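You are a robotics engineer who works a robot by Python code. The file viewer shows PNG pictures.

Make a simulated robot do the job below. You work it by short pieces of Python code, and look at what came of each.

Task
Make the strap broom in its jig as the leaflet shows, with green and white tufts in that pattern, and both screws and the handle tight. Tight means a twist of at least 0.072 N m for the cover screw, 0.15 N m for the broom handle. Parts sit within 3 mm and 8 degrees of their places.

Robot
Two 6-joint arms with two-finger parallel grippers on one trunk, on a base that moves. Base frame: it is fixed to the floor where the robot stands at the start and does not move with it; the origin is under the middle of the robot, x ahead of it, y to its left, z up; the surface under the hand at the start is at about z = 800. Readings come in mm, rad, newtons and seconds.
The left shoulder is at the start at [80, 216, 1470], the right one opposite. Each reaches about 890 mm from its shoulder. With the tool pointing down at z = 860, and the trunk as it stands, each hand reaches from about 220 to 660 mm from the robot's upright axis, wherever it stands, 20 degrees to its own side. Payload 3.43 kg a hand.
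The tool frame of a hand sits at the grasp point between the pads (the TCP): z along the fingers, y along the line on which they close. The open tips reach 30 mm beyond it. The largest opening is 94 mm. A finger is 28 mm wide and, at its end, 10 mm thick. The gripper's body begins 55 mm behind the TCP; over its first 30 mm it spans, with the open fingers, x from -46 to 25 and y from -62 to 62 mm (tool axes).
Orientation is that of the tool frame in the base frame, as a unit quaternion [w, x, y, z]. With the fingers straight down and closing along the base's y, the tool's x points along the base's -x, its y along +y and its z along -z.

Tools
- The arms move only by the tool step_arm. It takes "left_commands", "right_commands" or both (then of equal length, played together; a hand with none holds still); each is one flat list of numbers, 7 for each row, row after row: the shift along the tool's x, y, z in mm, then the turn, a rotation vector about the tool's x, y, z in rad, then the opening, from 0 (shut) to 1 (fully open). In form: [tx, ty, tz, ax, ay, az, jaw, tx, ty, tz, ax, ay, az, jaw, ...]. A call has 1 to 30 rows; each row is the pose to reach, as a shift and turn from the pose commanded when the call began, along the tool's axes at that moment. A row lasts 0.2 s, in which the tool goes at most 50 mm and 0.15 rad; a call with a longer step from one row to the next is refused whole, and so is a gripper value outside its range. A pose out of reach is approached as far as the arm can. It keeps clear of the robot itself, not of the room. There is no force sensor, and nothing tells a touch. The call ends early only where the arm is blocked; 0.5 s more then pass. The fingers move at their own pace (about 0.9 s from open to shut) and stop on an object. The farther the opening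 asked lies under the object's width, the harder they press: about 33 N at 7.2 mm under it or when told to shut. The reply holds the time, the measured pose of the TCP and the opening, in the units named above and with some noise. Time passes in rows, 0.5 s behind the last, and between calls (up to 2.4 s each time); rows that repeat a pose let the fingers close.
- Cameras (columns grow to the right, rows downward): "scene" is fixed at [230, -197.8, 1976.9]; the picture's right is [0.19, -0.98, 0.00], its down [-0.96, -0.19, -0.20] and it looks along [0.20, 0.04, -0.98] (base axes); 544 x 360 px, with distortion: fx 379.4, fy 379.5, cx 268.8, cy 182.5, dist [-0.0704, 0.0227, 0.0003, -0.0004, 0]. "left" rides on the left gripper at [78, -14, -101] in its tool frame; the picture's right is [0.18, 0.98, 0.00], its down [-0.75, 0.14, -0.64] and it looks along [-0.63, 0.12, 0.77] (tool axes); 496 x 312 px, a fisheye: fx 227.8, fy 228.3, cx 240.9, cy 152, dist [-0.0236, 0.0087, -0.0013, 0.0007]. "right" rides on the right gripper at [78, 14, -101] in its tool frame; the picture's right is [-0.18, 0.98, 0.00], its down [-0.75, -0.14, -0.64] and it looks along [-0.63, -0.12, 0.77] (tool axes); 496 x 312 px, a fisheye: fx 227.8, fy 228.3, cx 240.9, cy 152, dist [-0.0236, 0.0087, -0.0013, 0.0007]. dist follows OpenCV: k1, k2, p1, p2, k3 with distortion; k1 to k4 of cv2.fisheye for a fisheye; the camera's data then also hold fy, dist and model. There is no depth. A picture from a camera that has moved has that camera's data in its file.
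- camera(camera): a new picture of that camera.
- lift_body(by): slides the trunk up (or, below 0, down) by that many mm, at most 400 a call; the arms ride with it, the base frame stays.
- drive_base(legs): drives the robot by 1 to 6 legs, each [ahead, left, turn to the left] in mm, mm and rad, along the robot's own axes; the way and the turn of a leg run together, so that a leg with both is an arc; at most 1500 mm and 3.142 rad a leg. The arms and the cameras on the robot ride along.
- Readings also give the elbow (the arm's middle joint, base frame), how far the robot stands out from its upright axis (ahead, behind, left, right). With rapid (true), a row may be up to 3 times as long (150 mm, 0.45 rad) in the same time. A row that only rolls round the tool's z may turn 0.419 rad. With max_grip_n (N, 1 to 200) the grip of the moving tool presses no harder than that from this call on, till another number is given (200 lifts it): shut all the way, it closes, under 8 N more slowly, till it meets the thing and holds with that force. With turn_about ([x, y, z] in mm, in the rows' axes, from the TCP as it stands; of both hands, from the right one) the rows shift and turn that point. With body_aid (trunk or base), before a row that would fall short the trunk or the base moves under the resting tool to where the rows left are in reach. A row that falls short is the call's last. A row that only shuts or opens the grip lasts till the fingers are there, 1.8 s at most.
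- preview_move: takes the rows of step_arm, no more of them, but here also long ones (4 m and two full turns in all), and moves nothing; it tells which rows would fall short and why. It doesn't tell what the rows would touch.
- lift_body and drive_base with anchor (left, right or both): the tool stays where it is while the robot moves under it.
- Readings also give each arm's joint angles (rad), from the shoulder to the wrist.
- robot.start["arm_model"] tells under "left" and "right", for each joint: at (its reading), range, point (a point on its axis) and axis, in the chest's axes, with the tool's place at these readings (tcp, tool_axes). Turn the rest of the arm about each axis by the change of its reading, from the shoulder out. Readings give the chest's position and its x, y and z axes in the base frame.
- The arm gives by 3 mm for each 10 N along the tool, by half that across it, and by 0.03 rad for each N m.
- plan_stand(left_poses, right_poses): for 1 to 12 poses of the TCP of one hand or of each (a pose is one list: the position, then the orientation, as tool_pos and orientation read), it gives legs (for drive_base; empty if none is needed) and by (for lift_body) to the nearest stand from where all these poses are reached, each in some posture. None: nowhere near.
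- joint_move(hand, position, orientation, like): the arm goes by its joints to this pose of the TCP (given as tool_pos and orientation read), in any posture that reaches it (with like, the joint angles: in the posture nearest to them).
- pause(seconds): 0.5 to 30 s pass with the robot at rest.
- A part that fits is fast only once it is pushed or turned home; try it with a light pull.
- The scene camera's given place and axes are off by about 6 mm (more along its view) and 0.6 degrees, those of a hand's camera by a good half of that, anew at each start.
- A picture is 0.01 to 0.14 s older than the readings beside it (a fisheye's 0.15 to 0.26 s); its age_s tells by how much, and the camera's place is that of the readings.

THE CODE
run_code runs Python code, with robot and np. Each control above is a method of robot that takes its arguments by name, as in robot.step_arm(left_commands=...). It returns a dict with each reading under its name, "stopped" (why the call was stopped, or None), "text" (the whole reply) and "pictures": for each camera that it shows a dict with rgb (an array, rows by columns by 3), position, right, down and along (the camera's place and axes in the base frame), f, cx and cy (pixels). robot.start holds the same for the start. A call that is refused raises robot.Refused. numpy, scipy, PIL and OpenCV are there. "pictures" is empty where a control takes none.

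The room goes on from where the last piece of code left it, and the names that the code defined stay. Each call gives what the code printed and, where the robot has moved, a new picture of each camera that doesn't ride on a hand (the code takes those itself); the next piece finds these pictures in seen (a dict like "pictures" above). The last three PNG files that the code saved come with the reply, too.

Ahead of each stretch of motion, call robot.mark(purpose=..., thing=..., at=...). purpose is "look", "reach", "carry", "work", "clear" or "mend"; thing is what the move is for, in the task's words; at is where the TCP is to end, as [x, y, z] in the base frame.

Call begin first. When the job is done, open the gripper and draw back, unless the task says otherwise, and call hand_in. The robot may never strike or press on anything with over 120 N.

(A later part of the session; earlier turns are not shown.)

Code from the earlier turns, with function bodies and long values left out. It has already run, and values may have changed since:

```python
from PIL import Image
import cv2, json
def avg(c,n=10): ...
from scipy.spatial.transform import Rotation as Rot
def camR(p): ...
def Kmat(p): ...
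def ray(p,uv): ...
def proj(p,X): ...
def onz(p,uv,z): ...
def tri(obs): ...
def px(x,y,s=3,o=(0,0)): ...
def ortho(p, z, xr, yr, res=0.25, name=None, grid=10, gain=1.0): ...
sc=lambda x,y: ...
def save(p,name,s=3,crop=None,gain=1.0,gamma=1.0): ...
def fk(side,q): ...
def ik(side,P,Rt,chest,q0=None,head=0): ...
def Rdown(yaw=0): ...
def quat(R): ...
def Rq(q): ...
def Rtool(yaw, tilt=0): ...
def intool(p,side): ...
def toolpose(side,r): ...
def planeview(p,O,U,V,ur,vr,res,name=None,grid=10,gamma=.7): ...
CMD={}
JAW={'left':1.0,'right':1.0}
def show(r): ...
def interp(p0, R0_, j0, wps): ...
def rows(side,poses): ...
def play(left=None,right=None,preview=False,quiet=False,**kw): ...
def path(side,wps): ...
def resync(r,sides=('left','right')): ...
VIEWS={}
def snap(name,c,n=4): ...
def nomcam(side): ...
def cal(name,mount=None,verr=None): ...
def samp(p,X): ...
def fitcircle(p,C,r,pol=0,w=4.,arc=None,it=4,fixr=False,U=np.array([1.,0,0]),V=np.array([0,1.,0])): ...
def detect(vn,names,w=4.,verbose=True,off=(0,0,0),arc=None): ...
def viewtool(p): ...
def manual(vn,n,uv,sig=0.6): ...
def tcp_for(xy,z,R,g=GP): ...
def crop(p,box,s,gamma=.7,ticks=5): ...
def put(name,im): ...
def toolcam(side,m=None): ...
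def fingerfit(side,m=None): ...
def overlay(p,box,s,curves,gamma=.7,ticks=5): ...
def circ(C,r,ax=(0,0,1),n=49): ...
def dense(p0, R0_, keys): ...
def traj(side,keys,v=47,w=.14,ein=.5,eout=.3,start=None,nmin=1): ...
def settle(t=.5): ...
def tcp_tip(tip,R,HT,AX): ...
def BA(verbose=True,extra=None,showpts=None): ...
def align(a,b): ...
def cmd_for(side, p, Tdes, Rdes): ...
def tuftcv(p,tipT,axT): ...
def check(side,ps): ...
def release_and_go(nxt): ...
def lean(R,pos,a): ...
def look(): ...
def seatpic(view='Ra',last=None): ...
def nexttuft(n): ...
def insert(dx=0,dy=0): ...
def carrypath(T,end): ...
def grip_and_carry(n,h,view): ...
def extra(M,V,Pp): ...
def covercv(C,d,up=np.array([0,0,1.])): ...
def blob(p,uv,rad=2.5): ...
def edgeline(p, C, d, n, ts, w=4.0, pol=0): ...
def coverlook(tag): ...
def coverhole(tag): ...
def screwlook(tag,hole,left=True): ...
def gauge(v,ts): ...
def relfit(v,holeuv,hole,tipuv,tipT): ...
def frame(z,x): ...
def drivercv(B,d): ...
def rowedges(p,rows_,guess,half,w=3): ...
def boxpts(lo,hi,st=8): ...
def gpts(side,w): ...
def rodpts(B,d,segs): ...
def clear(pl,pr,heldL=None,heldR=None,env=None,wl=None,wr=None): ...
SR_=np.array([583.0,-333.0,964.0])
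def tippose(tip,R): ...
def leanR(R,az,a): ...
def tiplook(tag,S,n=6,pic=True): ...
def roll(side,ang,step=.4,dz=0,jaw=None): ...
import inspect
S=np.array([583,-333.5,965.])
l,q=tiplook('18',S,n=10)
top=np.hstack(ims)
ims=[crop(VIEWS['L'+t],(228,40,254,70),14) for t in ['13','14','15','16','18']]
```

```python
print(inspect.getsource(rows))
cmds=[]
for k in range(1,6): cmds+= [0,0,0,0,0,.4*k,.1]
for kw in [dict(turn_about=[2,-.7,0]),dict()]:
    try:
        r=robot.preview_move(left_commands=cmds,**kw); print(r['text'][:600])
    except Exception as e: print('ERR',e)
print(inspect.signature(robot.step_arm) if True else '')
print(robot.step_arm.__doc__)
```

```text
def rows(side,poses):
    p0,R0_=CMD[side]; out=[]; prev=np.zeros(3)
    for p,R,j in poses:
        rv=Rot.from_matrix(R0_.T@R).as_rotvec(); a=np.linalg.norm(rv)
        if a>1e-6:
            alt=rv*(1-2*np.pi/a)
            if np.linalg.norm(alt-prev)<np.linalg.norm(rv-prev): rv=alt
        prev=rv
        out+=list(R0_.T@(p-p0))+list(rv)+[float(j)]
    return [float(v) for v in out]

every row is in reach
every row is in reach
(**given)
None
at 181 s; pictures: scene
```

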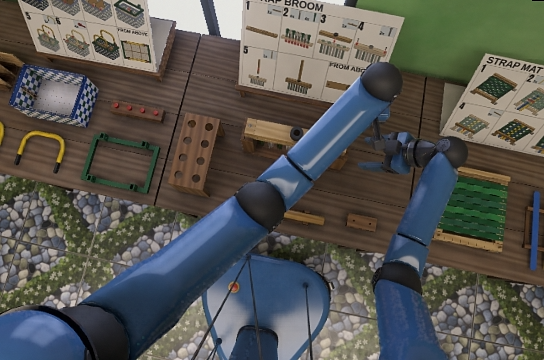

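```python
TIP=np.array([2.0,-.7,172.5])
def spin(side,S,ang,z0,z1,step=.4,tip=None,jaw=None):
    tip=TIP if tip is None else tip
    T,R=CMD[side]; n=int(np.ceil(abs(ang)/step)); j=JAW[side] if jaw is None else jaw; out=[]
    for k in range(1,n+1):
        Rk=R@Rot.from_euler('z',ang*k/n).as_matrix(); o=Rk@tip
        out.append((np.array([S[0]-o[0],S[1]-o[1],z0+(z1-z0)*k/n]),Rk,j))
    return out
SRl=np.array([582.0,-333.6])
P=spin('left',SRl,3.5,1135.5,1134.2)
print([p[0] for p in P])
robot.mark(purpose='work',thing='right cover screw',at=[float(v) for v in P[-1][0]])
try:
    r=play(left=P)
except robot.Refused as e:
    print('refused',e)
```

```text
[array([ 584.1 , -333.34, 1135.36]), array([ 584.04, -334.16, 1135.21]), array([ 583.68, -334.89, 1135.07]), array([ 583.06, -335.43, 1134.92]), array([ 582.29, -335.7 , 1134.78]), array([ 581.47, -335.65, 1134.63]), array([ 580.73, -335.3 , 1134.49]), array([ 580.18, -334.69, 1134.34]), array([ 579.91, -333.92, 1134.2 ])]
refused row 1 steps farther than a row can; nothing moved
at 181 s; pictures: scene
```

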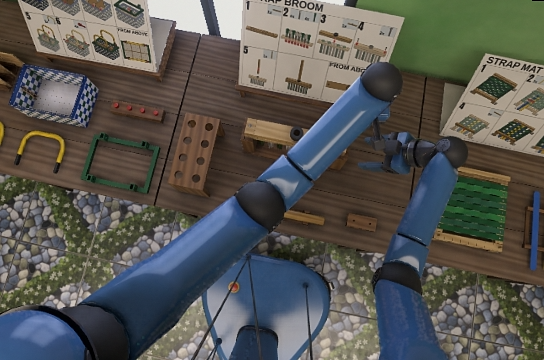

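```python
def spin2(side,S,z,ang,step=.4,tip=None,jaw=None,first=.14,**kw):
    """roll about the tip, tip put on S in the first row"""
    tip=TIP if tip is None else tip
    T,R=CMD[side]; j=JAW[side] if jaw is None else jaw
    a=np.array([tip[0],tip[1],0.]); P0=T+R@a
    d=R.T@(np.array([S[0],S[1],z])-P0); sg=np.sign(ang)
    n=int(np.ceil((abs(ang)-first)/step)); an=[first]+list(first+(abs(ang)-first)*np.arange(1,n+1)/n)
    c=[]
    for x in an: c+=[float(d[0]),float(d[1]),float(d[2]),0,0,float(sg*x),float(j)]
    r=robot.step_arm(**{side+'_commands':c},turn_about=[float(v) for v in a],**kw)
    R1=R@Rot.from_euler('z',ang).as_matrix(); CMD[side]=[np.array([S[0],S[1],z])-R1@a,R1]; JAW[side]=j
    if r['stopped']: print('STOPPED',r['text'])
    show(r); return r
try:
    r=spin2('left',SRl,1134.5,3.5)
    l,q=tiplook('19',S,n=8)
except robot.Refused as e:
    print('refused',e)
```

```text
left [ 581.  -333.9 1138.2] w 30.1 err [1.09 0.02 3.7 ] [ 7. -7.  6.] q [-0.6, 0.833, 0.0, 1.03, -0.009, -1.861, -2.726]
right [ 553.2 -409.1 1019.4] w 61.8 err [ 1.2  2.9 -0.6] [0. 0. 2.] q [0.262, 0.342, 0.0, 1.33, 0.737, -1.751, -1.616]
t 183.9 stopped None base [-4.2, -208.6, 0.004] chest [-2.4, -209.2, 1504.1]
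tip model [ 583.91 -331.99  965.69]
at 184 s; pictures: scene, a.png
```

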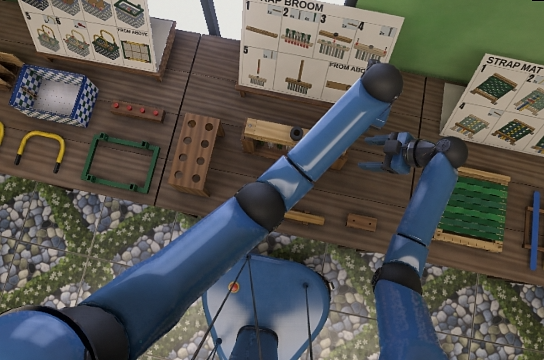

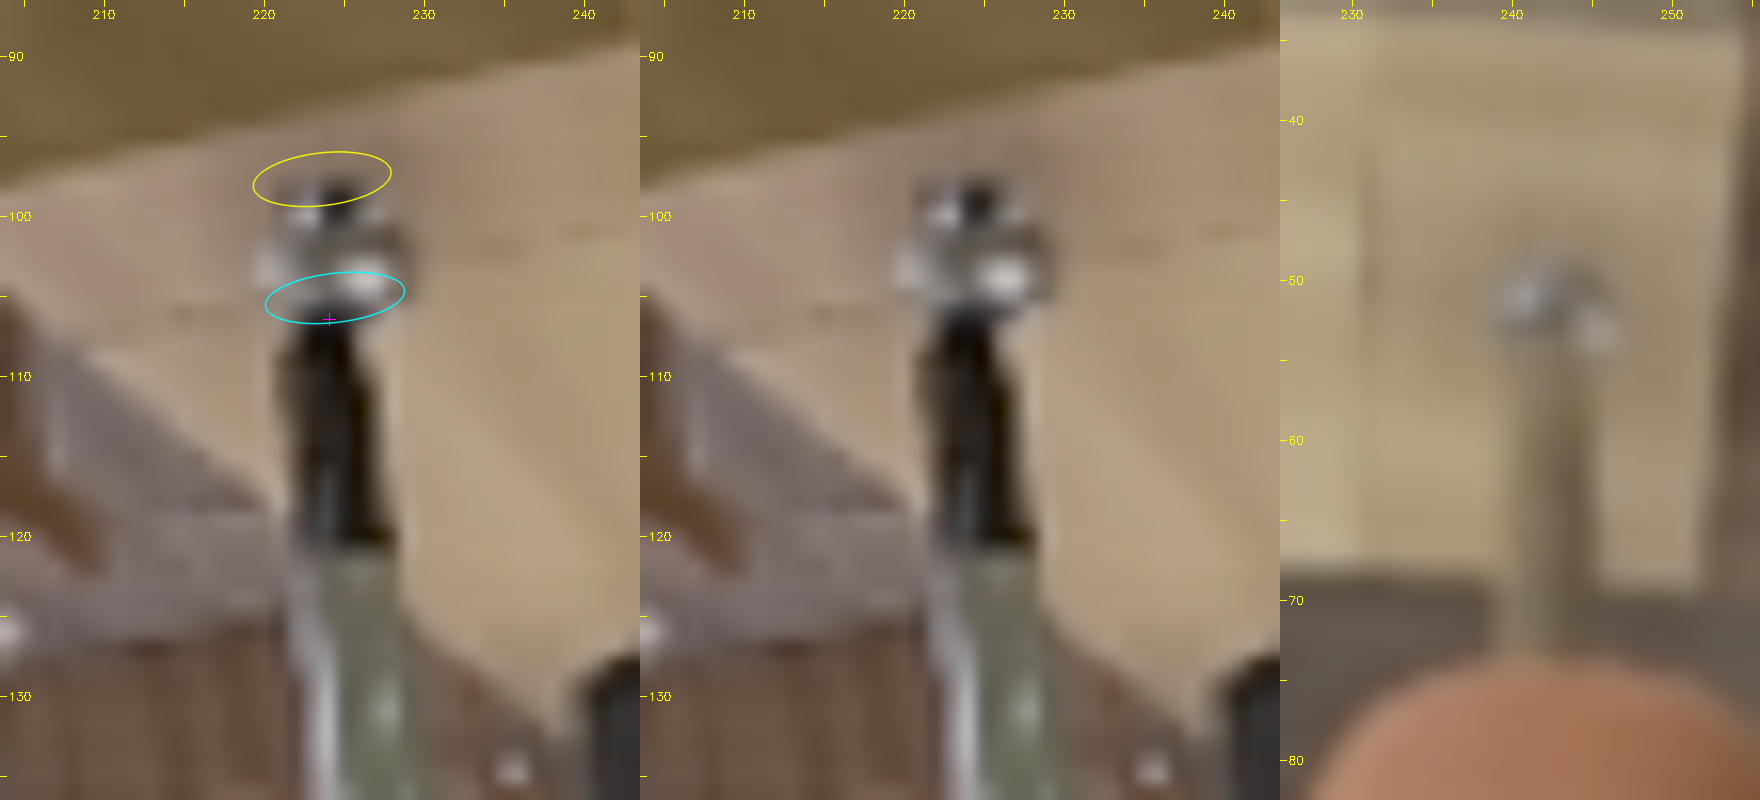

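```python
def strip(tags,box=(212,90,238,130),lbox=(228,40,254,70),s=14):
    ims=[]
    for t in tags:
        p=VIEWS['R'+t]
        im=crop(p,box,s,ticks=0)[::-1,::-1].copy()
        for v in range(-(-box[1]//5)*5,box[3],5):
            c=int((box[3]-v-.5)*s); cv2.line(im,(0,c),(8,c),(255,255,0),1); cv2.putText(im,str(v),(10,c+4),0,.38,(255,255,0),1)
        cv2.putText(im,t,(150,20),0,.7,(255,0,0),2); ims.append(im)
    top=np.hstack(ims)
    ims=[crop(VIEWS['L'+t],lbox,s) for t in tags]
    put('a.png',np.vstack([top,np.hstack(ims)]))
snap('R20','right',12); snap('L20','left',12)
strip(['14','15','16','18','20'])
np.set_printoptions(linewidth=220)
for t in ['14','16','18','20']:
    a=VIEWS['R'+t]['rgb'].astype(float)
    sat=(a[...,0]-a[...,2])
    print(t); print(np.c_[np.arange(95,111),sat[95:111,217:233].round().astype(int)])
```

```text
14
[[ 95  45  46  46  46  47  46  45  44  44  44  44  44  45  46  46  48]
 [ 96  47  46  46  46  46  44  43  42  41  42  42  42  43  45  47  48]
 [ 97  47  47  45  44  43  40  36  34  35  36  36  38  42  44  46  48]
 [ 98  47  46  44  42  38  32  24  21  22  26  29  34  39  45  47  49]
 [ 99  46  45  43  41  35  23  10   6   8  15  21  28  37  44  47  49]
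 [100  45  44  43  40  32  16   1  -4   2   9  17  26  35  43  47  49]
 [101  45  44  44  40  33  17   2  -3   2   9  16  23  32  40  46  49]
 [102  46  45  44  40  33  21  11   8   9  11  14  18  26  36  44  48]
 [103  47  45  44  38  29  22  17  16  15  14  13  15  21  32  43  49]
 [104  48  46  43  36  24  17  17  18  18  15  13  13  20  31  43  50]
 [105  48  47  43  35  21  13  12  15  16  13  10  11  18  31  43  51]
 [106  48  48  45  37  24  13  10  12  13   9   6   7  17  33  46  52]
 [107  48  48  48  43  33  20  14  14  15  13  10  12  22  37  48  54]
 [108  50  49  51  48  43  34  28  26  25  25  23  26  34  45  51  53]
 [109  51  52  51  51  49  45  41  39  39  40  40  42  46  50  53  54]
 [110  52  52  51  52  51  52  50  46  45  47  49  50  51  53  54  54]]
16
[[ 95  45  46  45  44  43  41  42  42  41  41  41  43  44  46  46  47]
 [ 96  45  44  44  42  40  39  38  39  39  39  39  40  43  44  45  47]
 [ 97  44  43  42  39  38  33  32  32  33  34  35  37  40  43  46  47]
 [ 98  43  42  40  37  32  23  17  18  21  23  27  32  38  42  45  47]
 [ 99  43  42  40  36  27  12   3   4   9  14  21  29  37  42  46  47]
 [100  44  41  41  36  25   7  -3  -2   5  10  19  29  36  43  46  48]
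 [101  44  42  40  35  24  10   1   1   6  10  18  26  34  41  45  48]
 [102  44  42  40  33  24  13   7   9   9  11  14  22  30  40  45  49]
 [103  45  43  38  29  18  12  12  13  12  10  12  18  28  38  46  49]
 [104  45  43  37  25  12   8  11  15  13  11   9  14  25  37  46  52]
 [105  46  43  38  24   8   4   7  10  10   6   5   9  21  37  47  52]
 [106  47  46  41  29  13   3   4   7   6   1  -1   6  21  38  48  53]
 [107  47  48  45  36  23  10   6   5   3   2   3  12  27  42  50  53]
 [108  49  49  48  43  33  21  11   5   6   8  15  26  39  48  52  53]
 [109  49  50  49  47  39  27  15   8   8  15  26  38  47  52  53  53]
 [110  49  49  50  48  40  27  14   8   9  17  30  42  50  53  54  54]]
18
[[ 95  45  44  43  42  41  42  42  44  45  46  46  46  47  47  48  49]
 [ 96  44  43  42  40  40  39  40  41  42  43  43  43  45  45  47  48]
 [ 97  44  42  41  40  38  35  33  33  35  35  37  40  42  45  46  48]
 [ 98  43  42  41  39  35  29  23  20  22  25  30  36  41  45  47  49]
 [ 99  43  42  40  38  33  23  13  10  13  17  24  32  39  44  47  48]
 [100  43  42  40  39  32  21  10   7  10  14  22  30  38  43  46  49]
 [101  43  42  39  35  28  20  11  11  13  15  19  27  34  42  47  49]
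 [102  44  42  38  30  21  15  13  15  15  16  17  22  30  39  46  49]
 [103  44  43  35  25  14  10  12  16  16  14  13  17  26  37  45  50]
 [104  46  42  36  23  10   6  10  13  12  10   9  14  24  37  47  51]
 [105  47  44  38  26  13   6   7  10  10   7   7  14  25  38  48  52]
 [106  48  46  42  33  22  12  10  12  10   7   7  14  26  40  49  53]
 [107  48  48  46  42  33  24  18  17  13   8   7  13  26  39  48  52]
 [108  49  49  49  47  43  36  31  26  18  11   6  12  23  38  48  52]
 [109  49  50  50  49  48  45  42  35  24  14   8  10  15  34  46  52]
 [110  51  51  51  51  51  50  48  40  27  15   8   9  12  33  46  51]]
20
[[ 95  43  43  42  41  40  40  40  41  42  42  43  44  45  48  48  48]
 [ 96  44  43  42  41  40  39  38  38  39  40  40  42  44  46  47  48]
 [ 97  43  43  41  40  37  33  30  31  32  33  34  39  42  45  48  48]
 [ 98  43  42  41  38  31  23  17  17  20  23  27  34  40  45  47  48]
 [ 99  43  42  41  37  27  14   5   6  10  14  22  31  39  44  48  49]
 [100  43  42  41  36  26  11   1   3   7  12  19  28  38  44  47  49]
 [101  44  42  39  32  22  12   6   7  10  12  17  25  34  42  46  49]
 [102  44  42  35  25  16  10  10  12  12  13  16  22  31  40  46  49]
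 [103  45  41  32  19  10   8  11  14  13  12  14  20  29  40  47  51]
 [104  45  42  33  21  10   8  10  11  10   8   9  17  29  40  48  52]
 [105  45  44  39  29  18  10   6   4   5   5   7  16  30  42  50  54]
 [106  46  45  43  36  25  12   2   0   3   6  12  21  34  46  51  54]
 [107  46  47  46  40  29  16   4   0   6  16  25  34  42  49  52  54]
 [108  47  48  47  42  32  17   7   4  10  23  36  44  49  52  54  53]
 [109  48  49  47  41  30  18   8   6   9  24  38  47  51  53  53  54]
 [110  49  49  48  42  29  17   9   6   9  20  34  46  52  53  53  54]]
at 184 s; pictures: a.png
```

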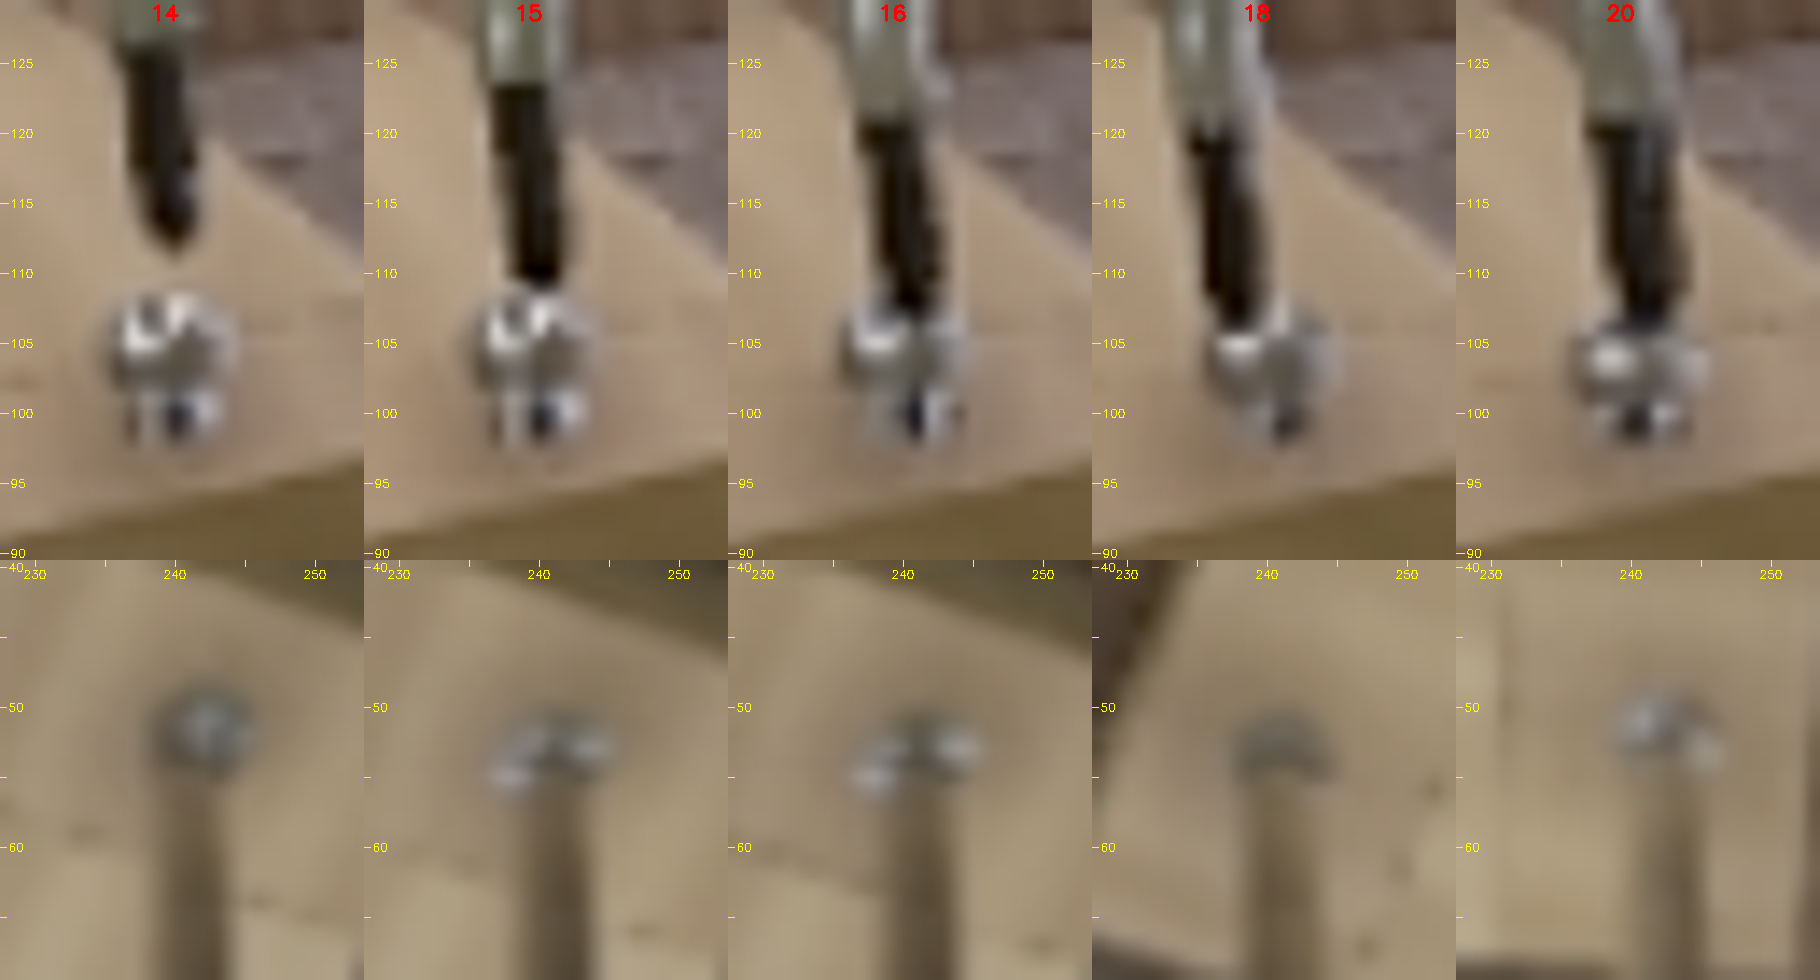

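```python
np.set_printoptions(linewidth=220,precision=2,suppress=True)
for t in ['14','15','16','17','18','19','20']:
    l=cal('L'+t); q=cal('R'+t)
    print(t,l['T'],(l['Rt'][:,2]*1000)[:2],'axis pt',l['T']+l['Rt']@[0,0,172.5],'| R',q['T'],proj(q,l['T']+l['Rt']@[0,0,172.5])[0])
put('b.png',np.hstack([crop(VIEWS['L'+t],(215,40,275,190),6) for t in ['13','14','16','18','20']]))
```

```text
14 [ 582.55 -332.5  1143.46] [-0.2  -3.57] axis pt [ 582.51 -333.12  970.96] | R [ 553.7  -410.5  1018.58] [226.61 111.61]
15 [ 581.73 -332.57 1140.74] [-0.58 -3.74] axis pt [ 581.63 -333.21  968.24] | R [ 553.59 -410.2  1018.68] [226.95 108.59]
16 [ 581.19 -332.68 1138.86] [ 5.64 -4.93] axis pt [ 582.16 -333.53  966.37] | R [ 553.24 -409.97 1018.75] [225.66 106.68]
17 [ 581.67 -333.34 1138.5 ] [2.31 2.1 ] axis pt [ 582.07 -332.97  966.  ] | R [ 553.34 -409.69 1018.94] [225.87 106.19]
18 [ 581.67 -333.34 1138.5 ] [2.31 2.1 ] axis pt [ 582.07 -332.97  966.  ] | R [ 553.34 -409.69 1018.94] [225.87 106.19]
19 [ 580.7  -333.57 1138.16] [6.49 7.22] axis pt [ 581.82 -332.33  965.67] | R [ 553.14 -409.57 1019.06] [226.05 105.92]
20 [ 580.7  -333.57 1138.16] [6.49 7.22] axis pt [ 581.82 -332.33  965.67] | R [ 553.14 -409.57 1019.06] [226.05 105.92]
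at 184 s; pictures: b.png
```

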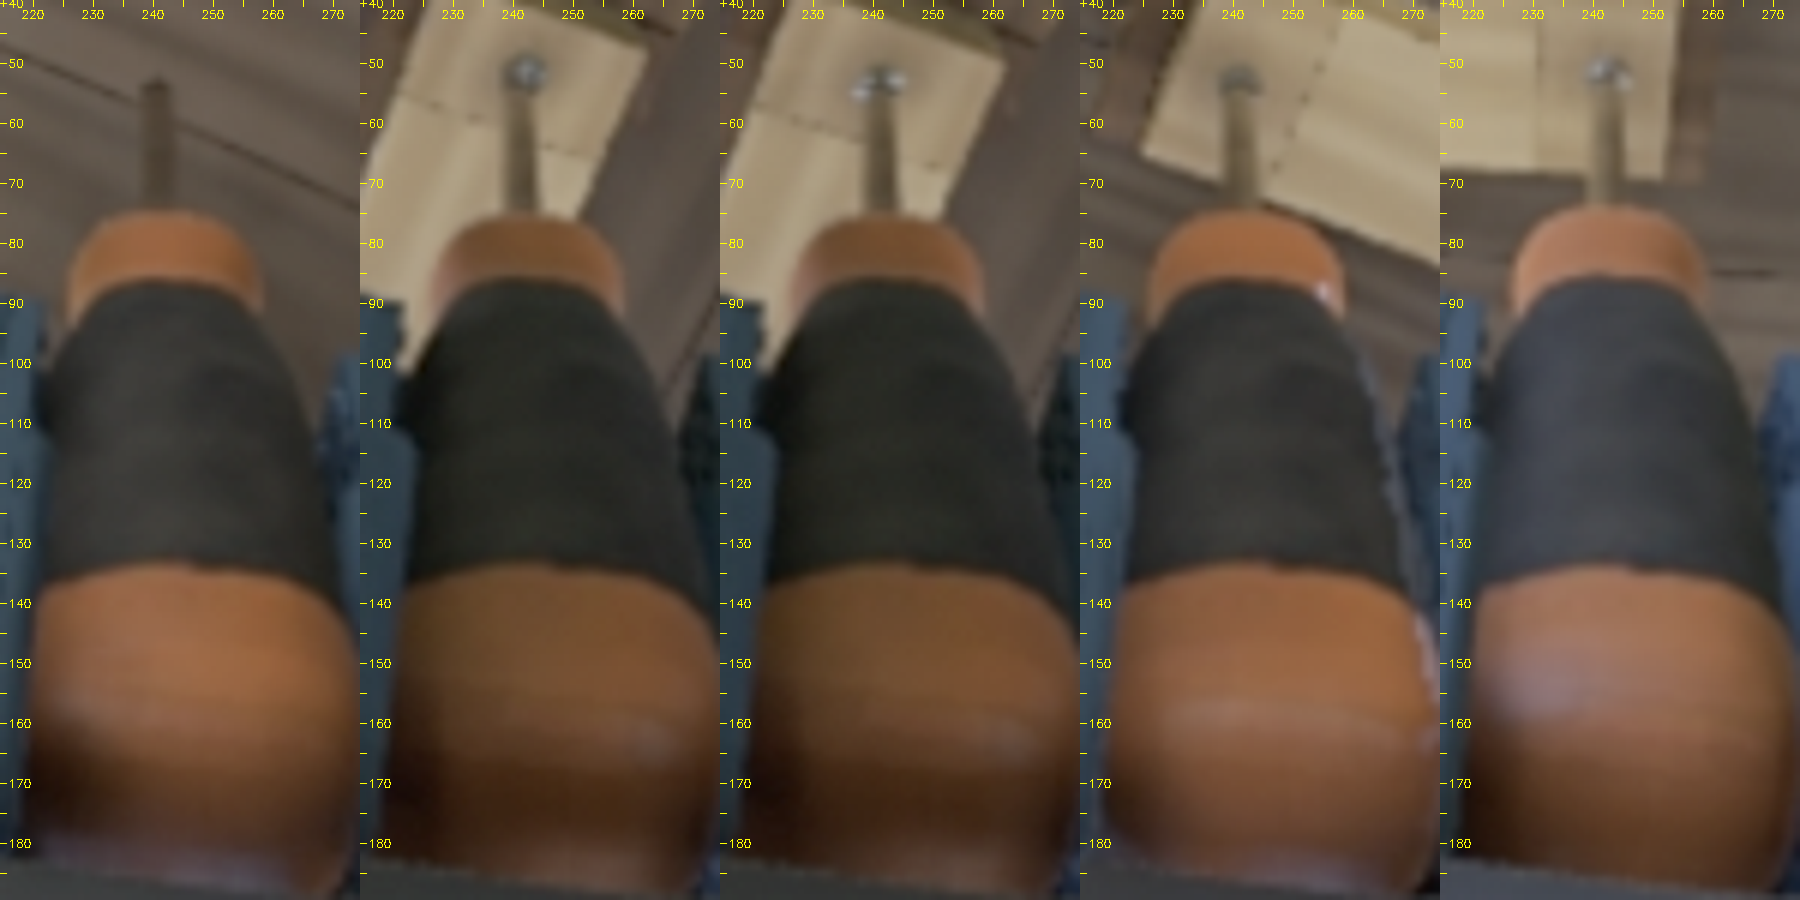

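```python
TIP=np.array([2.1,-.5,172.5]); SRl=np.array([581.7,-333.8])
robot.mark(purpose='work',thing='right cover screw',at=[582,-334,1141])
r=spin2('left',SRl,1141.0,-5.6,first=0.0)
l,q=tiplook('21',S,n=8,pic=False)
strip(['14','16','18','20','21'])
```

```text
left [ 579.8 -333.1 1141.5] w 30.1 err [-0.16 -0.58  0.5 ] [-2. -4. -0.] q [-0.599, 0.827, 0.0, 1.051, -0.002, -1.874, 2.869]
right [ 554.6 -409.7 1019. ] w 61.8 err [ 2.6  2.3 -1. ] [0. 0. 2.] q [0.262, 0.342, 0.0, 1.33, 0.737, -1.751, -1.616]
t 187.5 stopped None base [-4.3, -208.6, 0.004] chest [-1.2, -210.1, 1504.0]
tip model [ 582.16 -334.54  968.82]
at 187 s; pictures: scene, a.png
```

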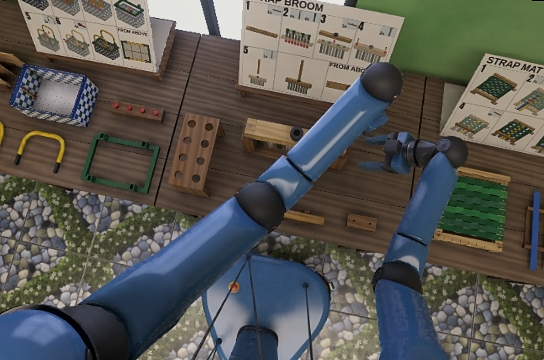

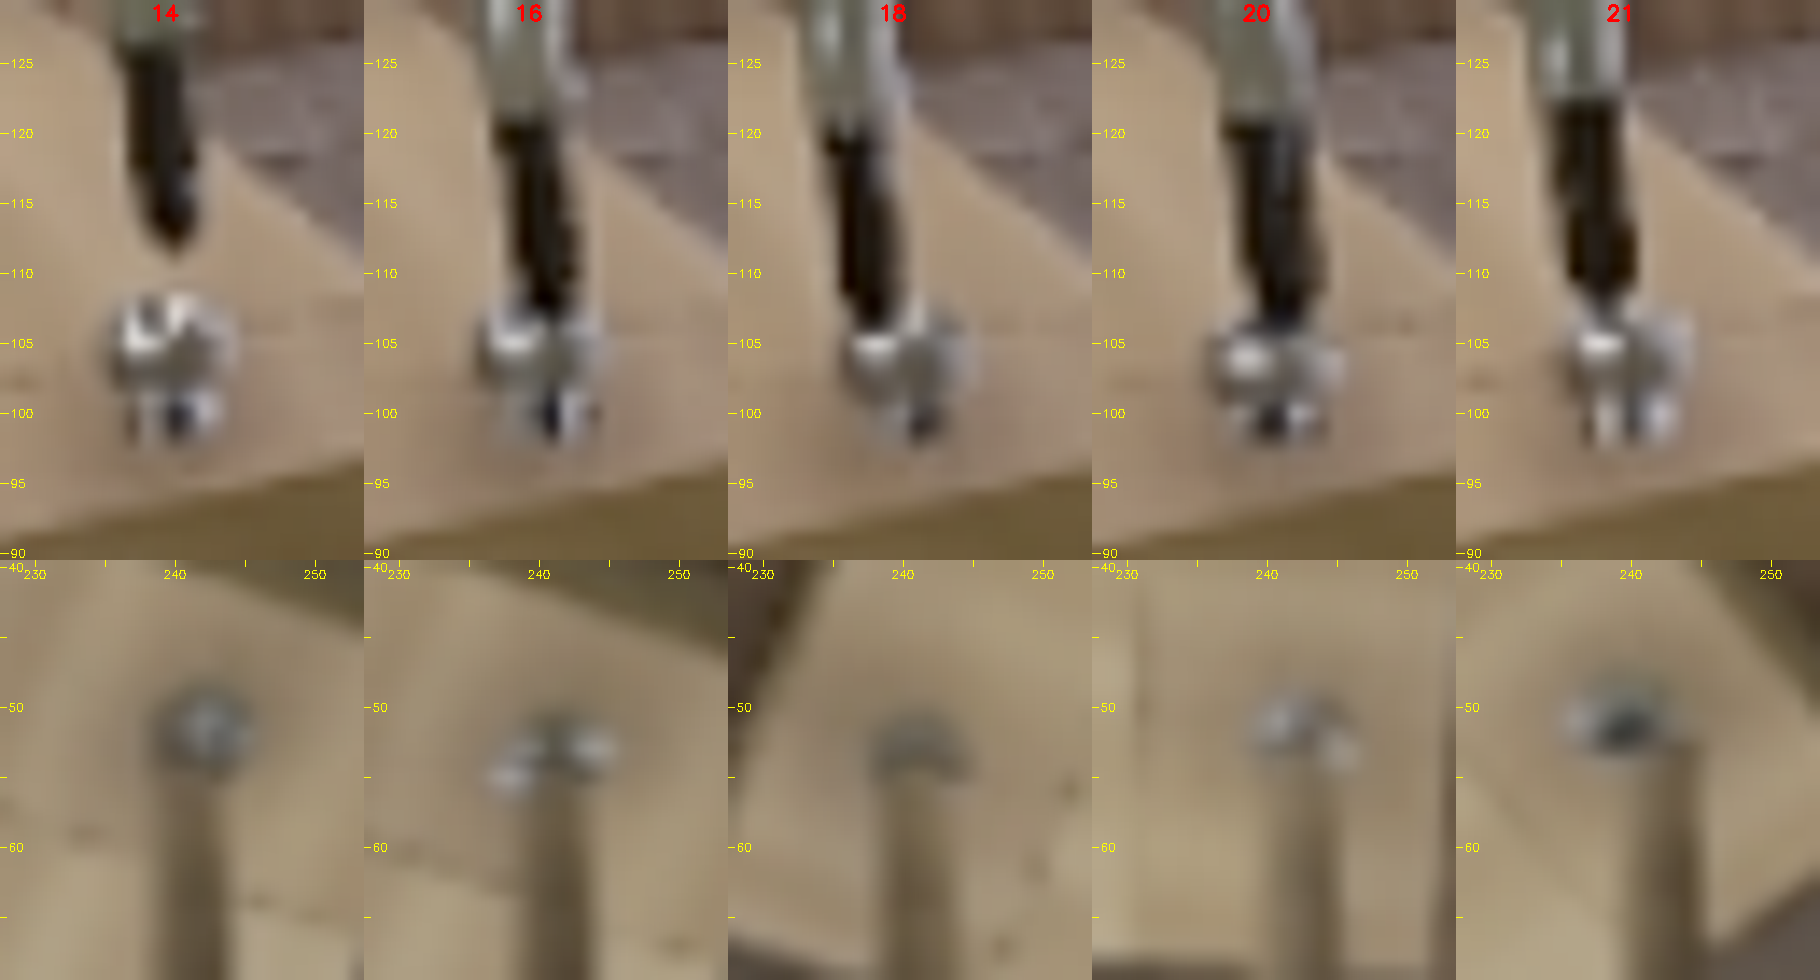

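```python
snap('R22','right',30); snap('L22','left',30)
np.set_printoptions(linewidth=220)
for t in ['14','15','22']:
    a=VIEWS['R'+t]['f32']
    print(t); print(np.c_[np.arange(95,111),(a[...,0]-a[...,2])[95:111,217:233].round().astype(int)])
    print(np.c_[np.arange(95,113),a.mean(2)[95:113,217:233].round().astype(int)])
def up(p,box,s): 
    a=(np.clip(p['f32']/255.,0,1)**.8*255).astype(np.uint8)
    return np.array(Image.fromarray(a).crop(box).resize(((box[2]-box[0])*s,(box[3]-box[1])*s),Image.NEAREST))[::-1,::-1]
put('a.png',np.hstack([up(VIEWS['R'+t],(216,94,234,118),24) for t in ['14','15','20','22']]))
```

```text
14
[[ 95  45  46  46  47  47  46  44  44  44  44  43  44  45  46  47  48]
 [ 96  47  46  46  46  46  44  42  41  42  42  42  42  43  45  47  48]
 [ 97  47  46  45  44  42  40  36  34  35  36  37  39  42  44  46  48]
 [ 98  47  46  44  42  39  32  24  21  22  26  29  33  39  44  47  48]
 [ 99  46  45  43  41  35  22  10   6   8  15  21  28  36  44  47  49]
 [100  46  44  43  40  33  16   1  -4   1   9  17  26  35  43  47  49]
 [101  45  44  43  40  33  17   2  -2   2   9  16  23  32  41  46  49]
 [102  46  45  44  40  32  21  11   7   9  11  14  18  26  36  44  48]
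 [103  47  45  44  38  29  22  18  16  15  14  12  14  21  32  43  49]
 [104  48  46  43  36  24  18  17  18  18  15  13  13  19  31  42  50]
 [105  48  47  44  35  21  13  13  15  16  13  10  11  18  31  43  51]
 [106  48  48  45  37  24  13  10  12  13  10   6   7  17  32  46  52]
 [107  48  48  48  43  32  20  14  14  14  12   9  12  22  37  48  53]
 [108  50  50  50  48  42  34  28  26  25  24  23  27  35  44  51  53]
 [109  51  52  52  51  50  46  42  39  39  39  40  42  46  50  53  53]
 [110  52  52  52  52  52  51  50  46  45  47  49  50  51  53  54  54]]
[[ 95  55  65  79  85  93  96  92  92  88  84  84  88  92  93  96  98]
 [ 96  97 100 101  97  95  89  82  78  85  85  82  81  84  88  91  94]
 [ 97 104 103 100  95  91  85  80  79  80  84  86  82  83  87  91  95]
 [ 98 103 100  96  91  88  86  82  67  53  77  92  63  79  88  91  95]
 [ 99 103  99  95  91  87  99 102  54  27  69  94  50  77  89  93  95]
 [100 103  99  97  93  91 124 140  56  26  67  92  58  79  90  94  95]
 [101 106 102  99  94  92 117 135  92  58  86 103  72  84  93  97  97]
 [102 108 104 100  96  92  91  86  63  51  61  67  57  55  84  99  99]
 [103 110 105 101  99 104  87  62  49  46  50  54  53  43  74  97 104]
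 [104 111 107 103 103 121  97  63  52  51  72  91  95  56  75  96 108]
 [105 116 114 111 109 123  98  67  55  70 126 176 189  90  89 102 113]
 [106 106 102 101  99 126 131 112  76 151  96 101 183  86  98 112 117]
 [107 108 106 106 103 117 121 128 146 193  93  65 140 103 114 120 118]
 [108 113 113 112 110 111 112 124 156 170 105  85 124 120 123 123 119]
 [109 116 115 114 112 112 114 114 115 118 122 127 132 129 127 124 121]
 [110 117 117 115 113 114 116 119 122 122 127 128 129 129 127 126 123]
 [111 118 117 116 114 115 118 118 110  86 112 129 129 127 127 126 125]
 [112 120 118 116 115 115 120 107  71  37  65 101 128 126 127 126 127]]
15
[[ 95  46  47  47  47  47  46  45  45  45  45  46  46  48  49  50  51]
 [ 96  47  48  48  47  46  45  43  42  42  43  44  44  46  48  49  50]
 [ 97  48  48  47  46  44  41  37  35  36  37  39  41  43  46  49  50]
 [ 98  49  47  46  45  41  33  25  22  23  26  30  34  40  45  48  50]
 [ 99  48  47  46  44  37  24  11   6  10  15  20  28  37  44  48  50]
 [100  48  47  46  43  34  16   0  -4   2   9  16  25  35  44  48  51]
 [101  48  47  46  43  34  17   1  -3   2   9  15  22  33  42  47  50]
 [102  48  47  45  42  34  22  12   8   9  11  13  19  28  38  46  50]
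 [103  48  47  45  40  32  25  21  18  16  13  12  16  24  35  45  50]
 [104  50  48  45  39  28  22  21  21  18  14  12  14  22  34  44  51]
 [105  50  49  46  38  26  17  16  16  15  12  10  12  20  33  45  52]
 [106  50  49  47  39  26  15  10  10   9   7   6   8  19  34  47  54]
 [107  50  50  48  43  32  19  11   8   6   6   7  11  23  39  50  55]
 [108  51  51  50  47  41  30  18  10   7  11  17  25  35  46  53  56]
 [109  51  51  51  50  47  39  26  14   9  16  28  39  47  52  55  56]
 [110  52  52  51  51  49  42  28  11   1  13  30  43  51  54  55  56]]
[[ 95  56  64  75  83  91  97  97  95  92  88  88  92  93  96  99 102]
 [ 96  99 104 104 101  99  94  87  81  89  85  81  86  86  90  94  98]
 [ 97 108 107 103  98  95  90  84  82  83  87  87  81  85  90  95  98]
 [ 98 108 104  99  94  92  91  86  67  50  80  98  62  82  90  94  98]
 [ 99 107 103  98  95  91 104 108  54  19  74 106  52  80  90  95  98]
 [100 107 103 100  96  94 132 152  63  26  76 108  64  81  92  97  98]
 [101 110 106 102  98  95 122 143  99  58  95 115  76  85  95 100 100]
 [102 111 107 104 101  93  92  87  65  49  71  80  58  55  85 102 100]
 [103 113 109 105 104  99  82  61  49  45  64  70  53  44  78 101 106]
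 [104 115 112 108 108 108  86  60  52  51  80  98  88  54  77 100 112]
 [105 120 117 114 114 112  89  65  53  70 115 157 169  81  84 102 118]
 [106 113 107 104 104 119 126 111  78 172 103  99 187  84  98 116 121]
 [107 114 110 109 107 115 119 129 150 207  99  64 137 101 116 123 122]
 [108 118 116 114 112 114 114 121 133 140  95  87 121 120 127 127 123]
 [109 121 118 116 115 119 119  96  43  29  74 117 137 131 129 127 126]
 [110 121 119 117 117 121 117  78   5   0   6  58 139 131 130 129 126]
 [111 123 120 119 118 122 101  59   7   4   5  56 139 132 130 129 128]
 [112 124 122 120 120 124  98  55  11   9   5  47 121 130 130 131 130]]
22
[[ 95  45  45  45  44  44  43  44  44  45  45  45  46  46  47  48  50]
 [ 96  46  45  45  44  43  43  42  42  43  43  43  43  44  46  47  49]
 [ 97  45  45  44  43  41  38  35  35  36  37  37  39  41  44  47  49]
 [ 98  45  44  43  42  38  29  22  21  23  26  29  33  38  43  47  49]
 [ 99  45  44  44  42  34  20   7   5  10  16  21  28  36  43  47  49]
 [100  45  44  44  41  32  15   0  -2   4  12  18  25  34  42  46  49]
 [101  45  45  44  40  30  15   3   2   7  13  18  24  32  39  45  49]
 [102  45  45  43  37  26  15  10  11  14  16  18  22  29  37  44  48]
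 [103  46  45  42  34  21  13  13  16  17  17  17  19  26  35  43  48]
 [104  46  46  42  32  17   8  10  14  16  14  13  16  23  33  43  49]
 [105  47  46  43  33  16   5   5  10  11  10   8  10  18  32  44  51]
 [106  48  47  45  37  22  10   8  10  11   7   4   6  17  33  46  52]
 [107  48  48  47  43  34  25  21  19  15   9   5   9  22  37  47  52]
 [108  49  49  49  48  45  41  36  30  21  12   8  13  26  40  49  52]
 [109  50  50  50  51  51  50  46  37  24  13   8  12  24  38  48  52]
 [110  50  50  51  52  52  52  49  39  24  11   7   9  17  34  46  52]]
[[ 95  59  66  77  82  86  91  93  93  92  89  86  92  92  93  97 102]
 [ 96  99 100  98  95  92  90  88  86  88  83  81  84  87  89  92  98]
 [ 97 104 102  98  94  90  87  88  87  85  86  85  80  85  88  92  97]
 [ 98 103  99  95  93  89  97 104  83  63  92 105  59  80  88  93  97]
 [ 99 101  98  94  93  91 114 130  82  43  99 125  49  79  90  95  99]
 [100 102  99  96  95  93 127 152  90  47 102 128  63  81  90  96 100]
 [101 105 102  99  95  94 108 113  76  47  78  93  57  61  78  92 101]
 [102 108 106 101  98  99  88  71  58  46  60  66  50  45  72  93  99]
 [103 110 107 104 101 110  87  57  52  48  58  66  62  47  67  86  99]
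 [104 110 108 107 104 122 102  70  59  53  86 111 106  66  73  89 104]
 [105 114 113 108 106 127 121 100  76  62 141 193 176  97  98 108 113]
 [106 105 105 107 106 138 133 114  98  79  68  85 123 114 114 115 115]
 [107 109 108 108 107 124 121 117 124 127  67  50  93 126 124 120 116]
 [108 114 112 111 110 113 112 117 130 114  51  26  57 105 121 124 119]
 [109 115 113 112 113 113 114 117 120  53  18   8  22  58 109 127 122]
 [110 117 115 114 114 113 114 118 117  21   6   8  10   8  96 132 125]
 [111 118 116 116 115 114 115 119 118  19   7  11  11   8  80 120 129]
 [112 120 118 116 116 115 116 120 117  19   7  11  13   8  68 111 131]]
at 187 s; pictures: a.png
```

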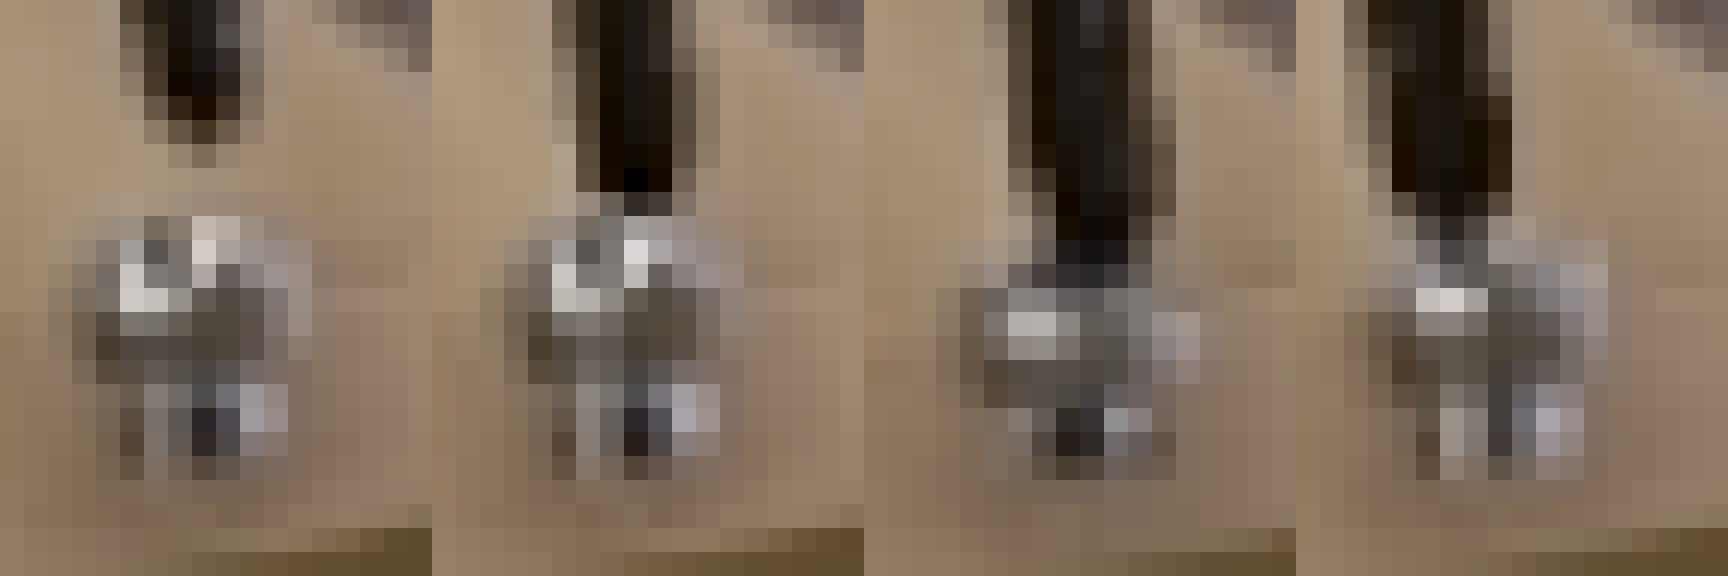

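```python
TIP=np.array([3.3,.2,172.5])
T,R=CMD['left']
Tn=T+[1.7,3.5,0.3]
print('S cmd',Tn+R@TIP)
r=play(left=[(Tn,R,.1),(Tn,R,.1)])
l,q=tiplook('23',S,n=16,pic=False)
strip(['14','16','20','22','23'])
```

```text
S cmd [ 583.64 -331.67  968.8 ]
left [ 582.4 -328.1 1140.3] w 30.1 err [ 0.74  0.92 -1.  ] [-1. -2. -0.] q [-0.588, 0.826, 0.0, 1.054, 0.0, -1.878, 2.857]
right [ 554.6 -409.7 1019. ] w 61.8 err [ 2.6  2.3 -1. ] [0. 0. 2.] q [0.262, 0.342, 0.0, 1.33, 0.737, -1.751, -1.616]
t 188.3 stopped None base [-4.3, -208.6, 0.004] chest [-1.3, -210.1, 1504.0]
tip model [ 584.31 -330.71  967.84]
at 188 s; pictures: scene, a.png
```

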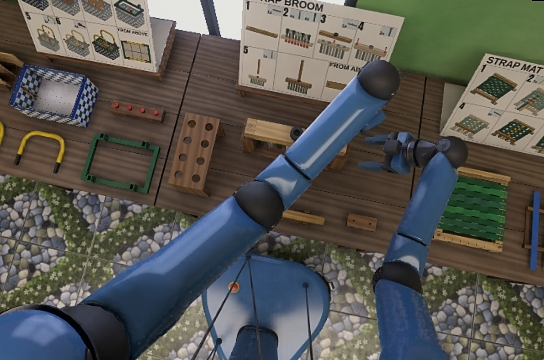

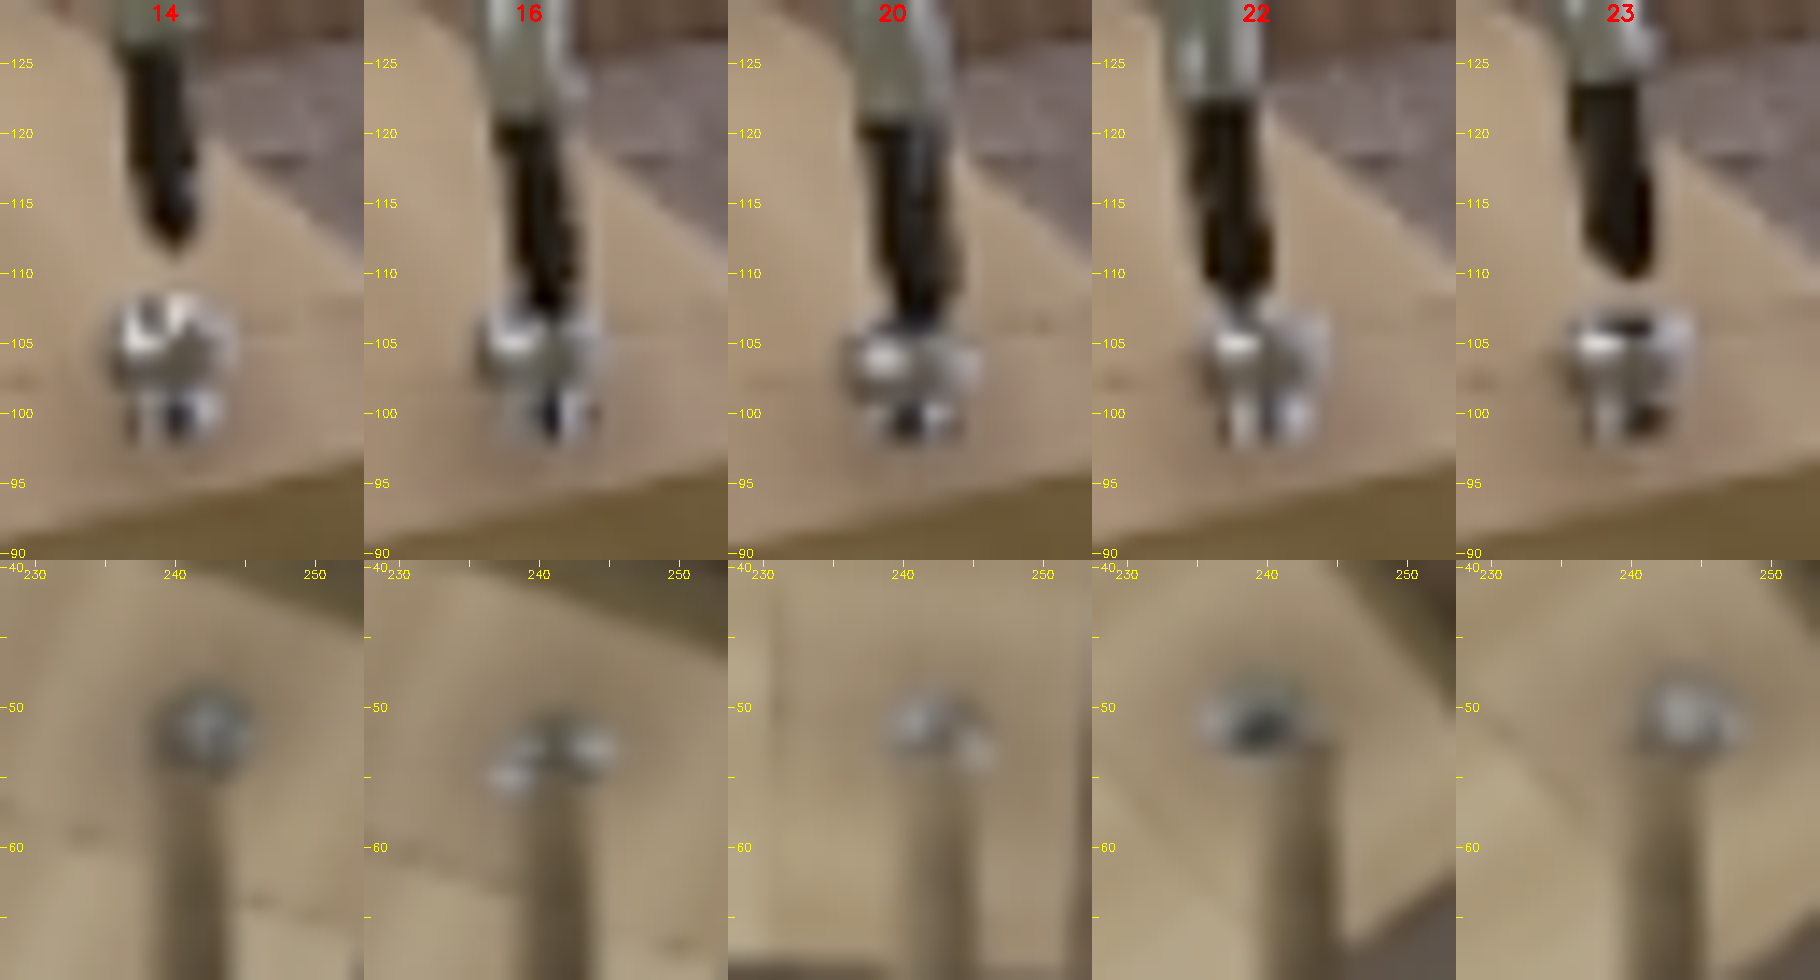

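```python
def stroke(side,S,z,ang,pre=1,step=.41,tip=None,jaw=None,zmid=None,**kw):
    """go to (S,z) in `pre` rows (plus optional zmid row first), then roll about the tip"""
    tip=TIP if tip is None else tip
    T,R=CMD[side]; j=JAW[side] if jaw is None else jaw
    a=np.array([tip[0],tip[1],0.]); P0=T+R@a; c=[]
    if zmid is not None:
        d=R.T@(np.array([S[0],S[1],zmid])-P0); c+=[*map(float,d),0,0,0,float(j)]
    d=R.T@(np.array([S[0],S[1],z])-P0)
    n=int(np.ceil(abs(ang)/step))
    for x in [0]*pre+list(ang*np.arange(1,n+1)/max(n,1)): c+=[*map(float,d),0,0,float(x),float(j)]
    r=robot.step_arm(**{side+'_commands':c},turn_about=[float(v) for v in a],**kw)
    R1=R@Rot.from_euler('z',ang).as_matrix(); CMD[side]=[np.array([S[0],S[1],z])-R1@a,R1]; JAW[side]=j
    if r['stopped']: print('STOPPED',r['text'])
    show(r); return r
SRl=np.array([583.2,-333.0])
robot.mark(purpose='work',thing='right cover screw',at=[583,-333,1134])
r=stroke('left',SRl,1134.0,2.8,zmid=1139.5)
l,q=tiplook('24',S,n=16,pic=False)
strip(['14','16','20','23','24'])
```

```text
left [ 584.9 -334.5 1135.9] w 30.1 err [-1.05  0.33  1.9 ] [-2.  1.  3.] q [-0.595, 0.85, 0.0, 0.988, 0.002, -1.838, 0.068]
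right [ 554.2 -409.5 1019.3] w 61.8 err [ 2.2  2.5 -0.7] [0. 0. 2.] q [0.262, 0.342, 0.0, 1.33, 0.737, -1.751, -1.616]
t 190.6 stopped None base [-4.2, -208.6, 0.004] chest [-1.7, -210.1, 1503.9]
tip model [ 582.13 -332.88  962.95]
at 191 s; pictures: scene, a.png
```

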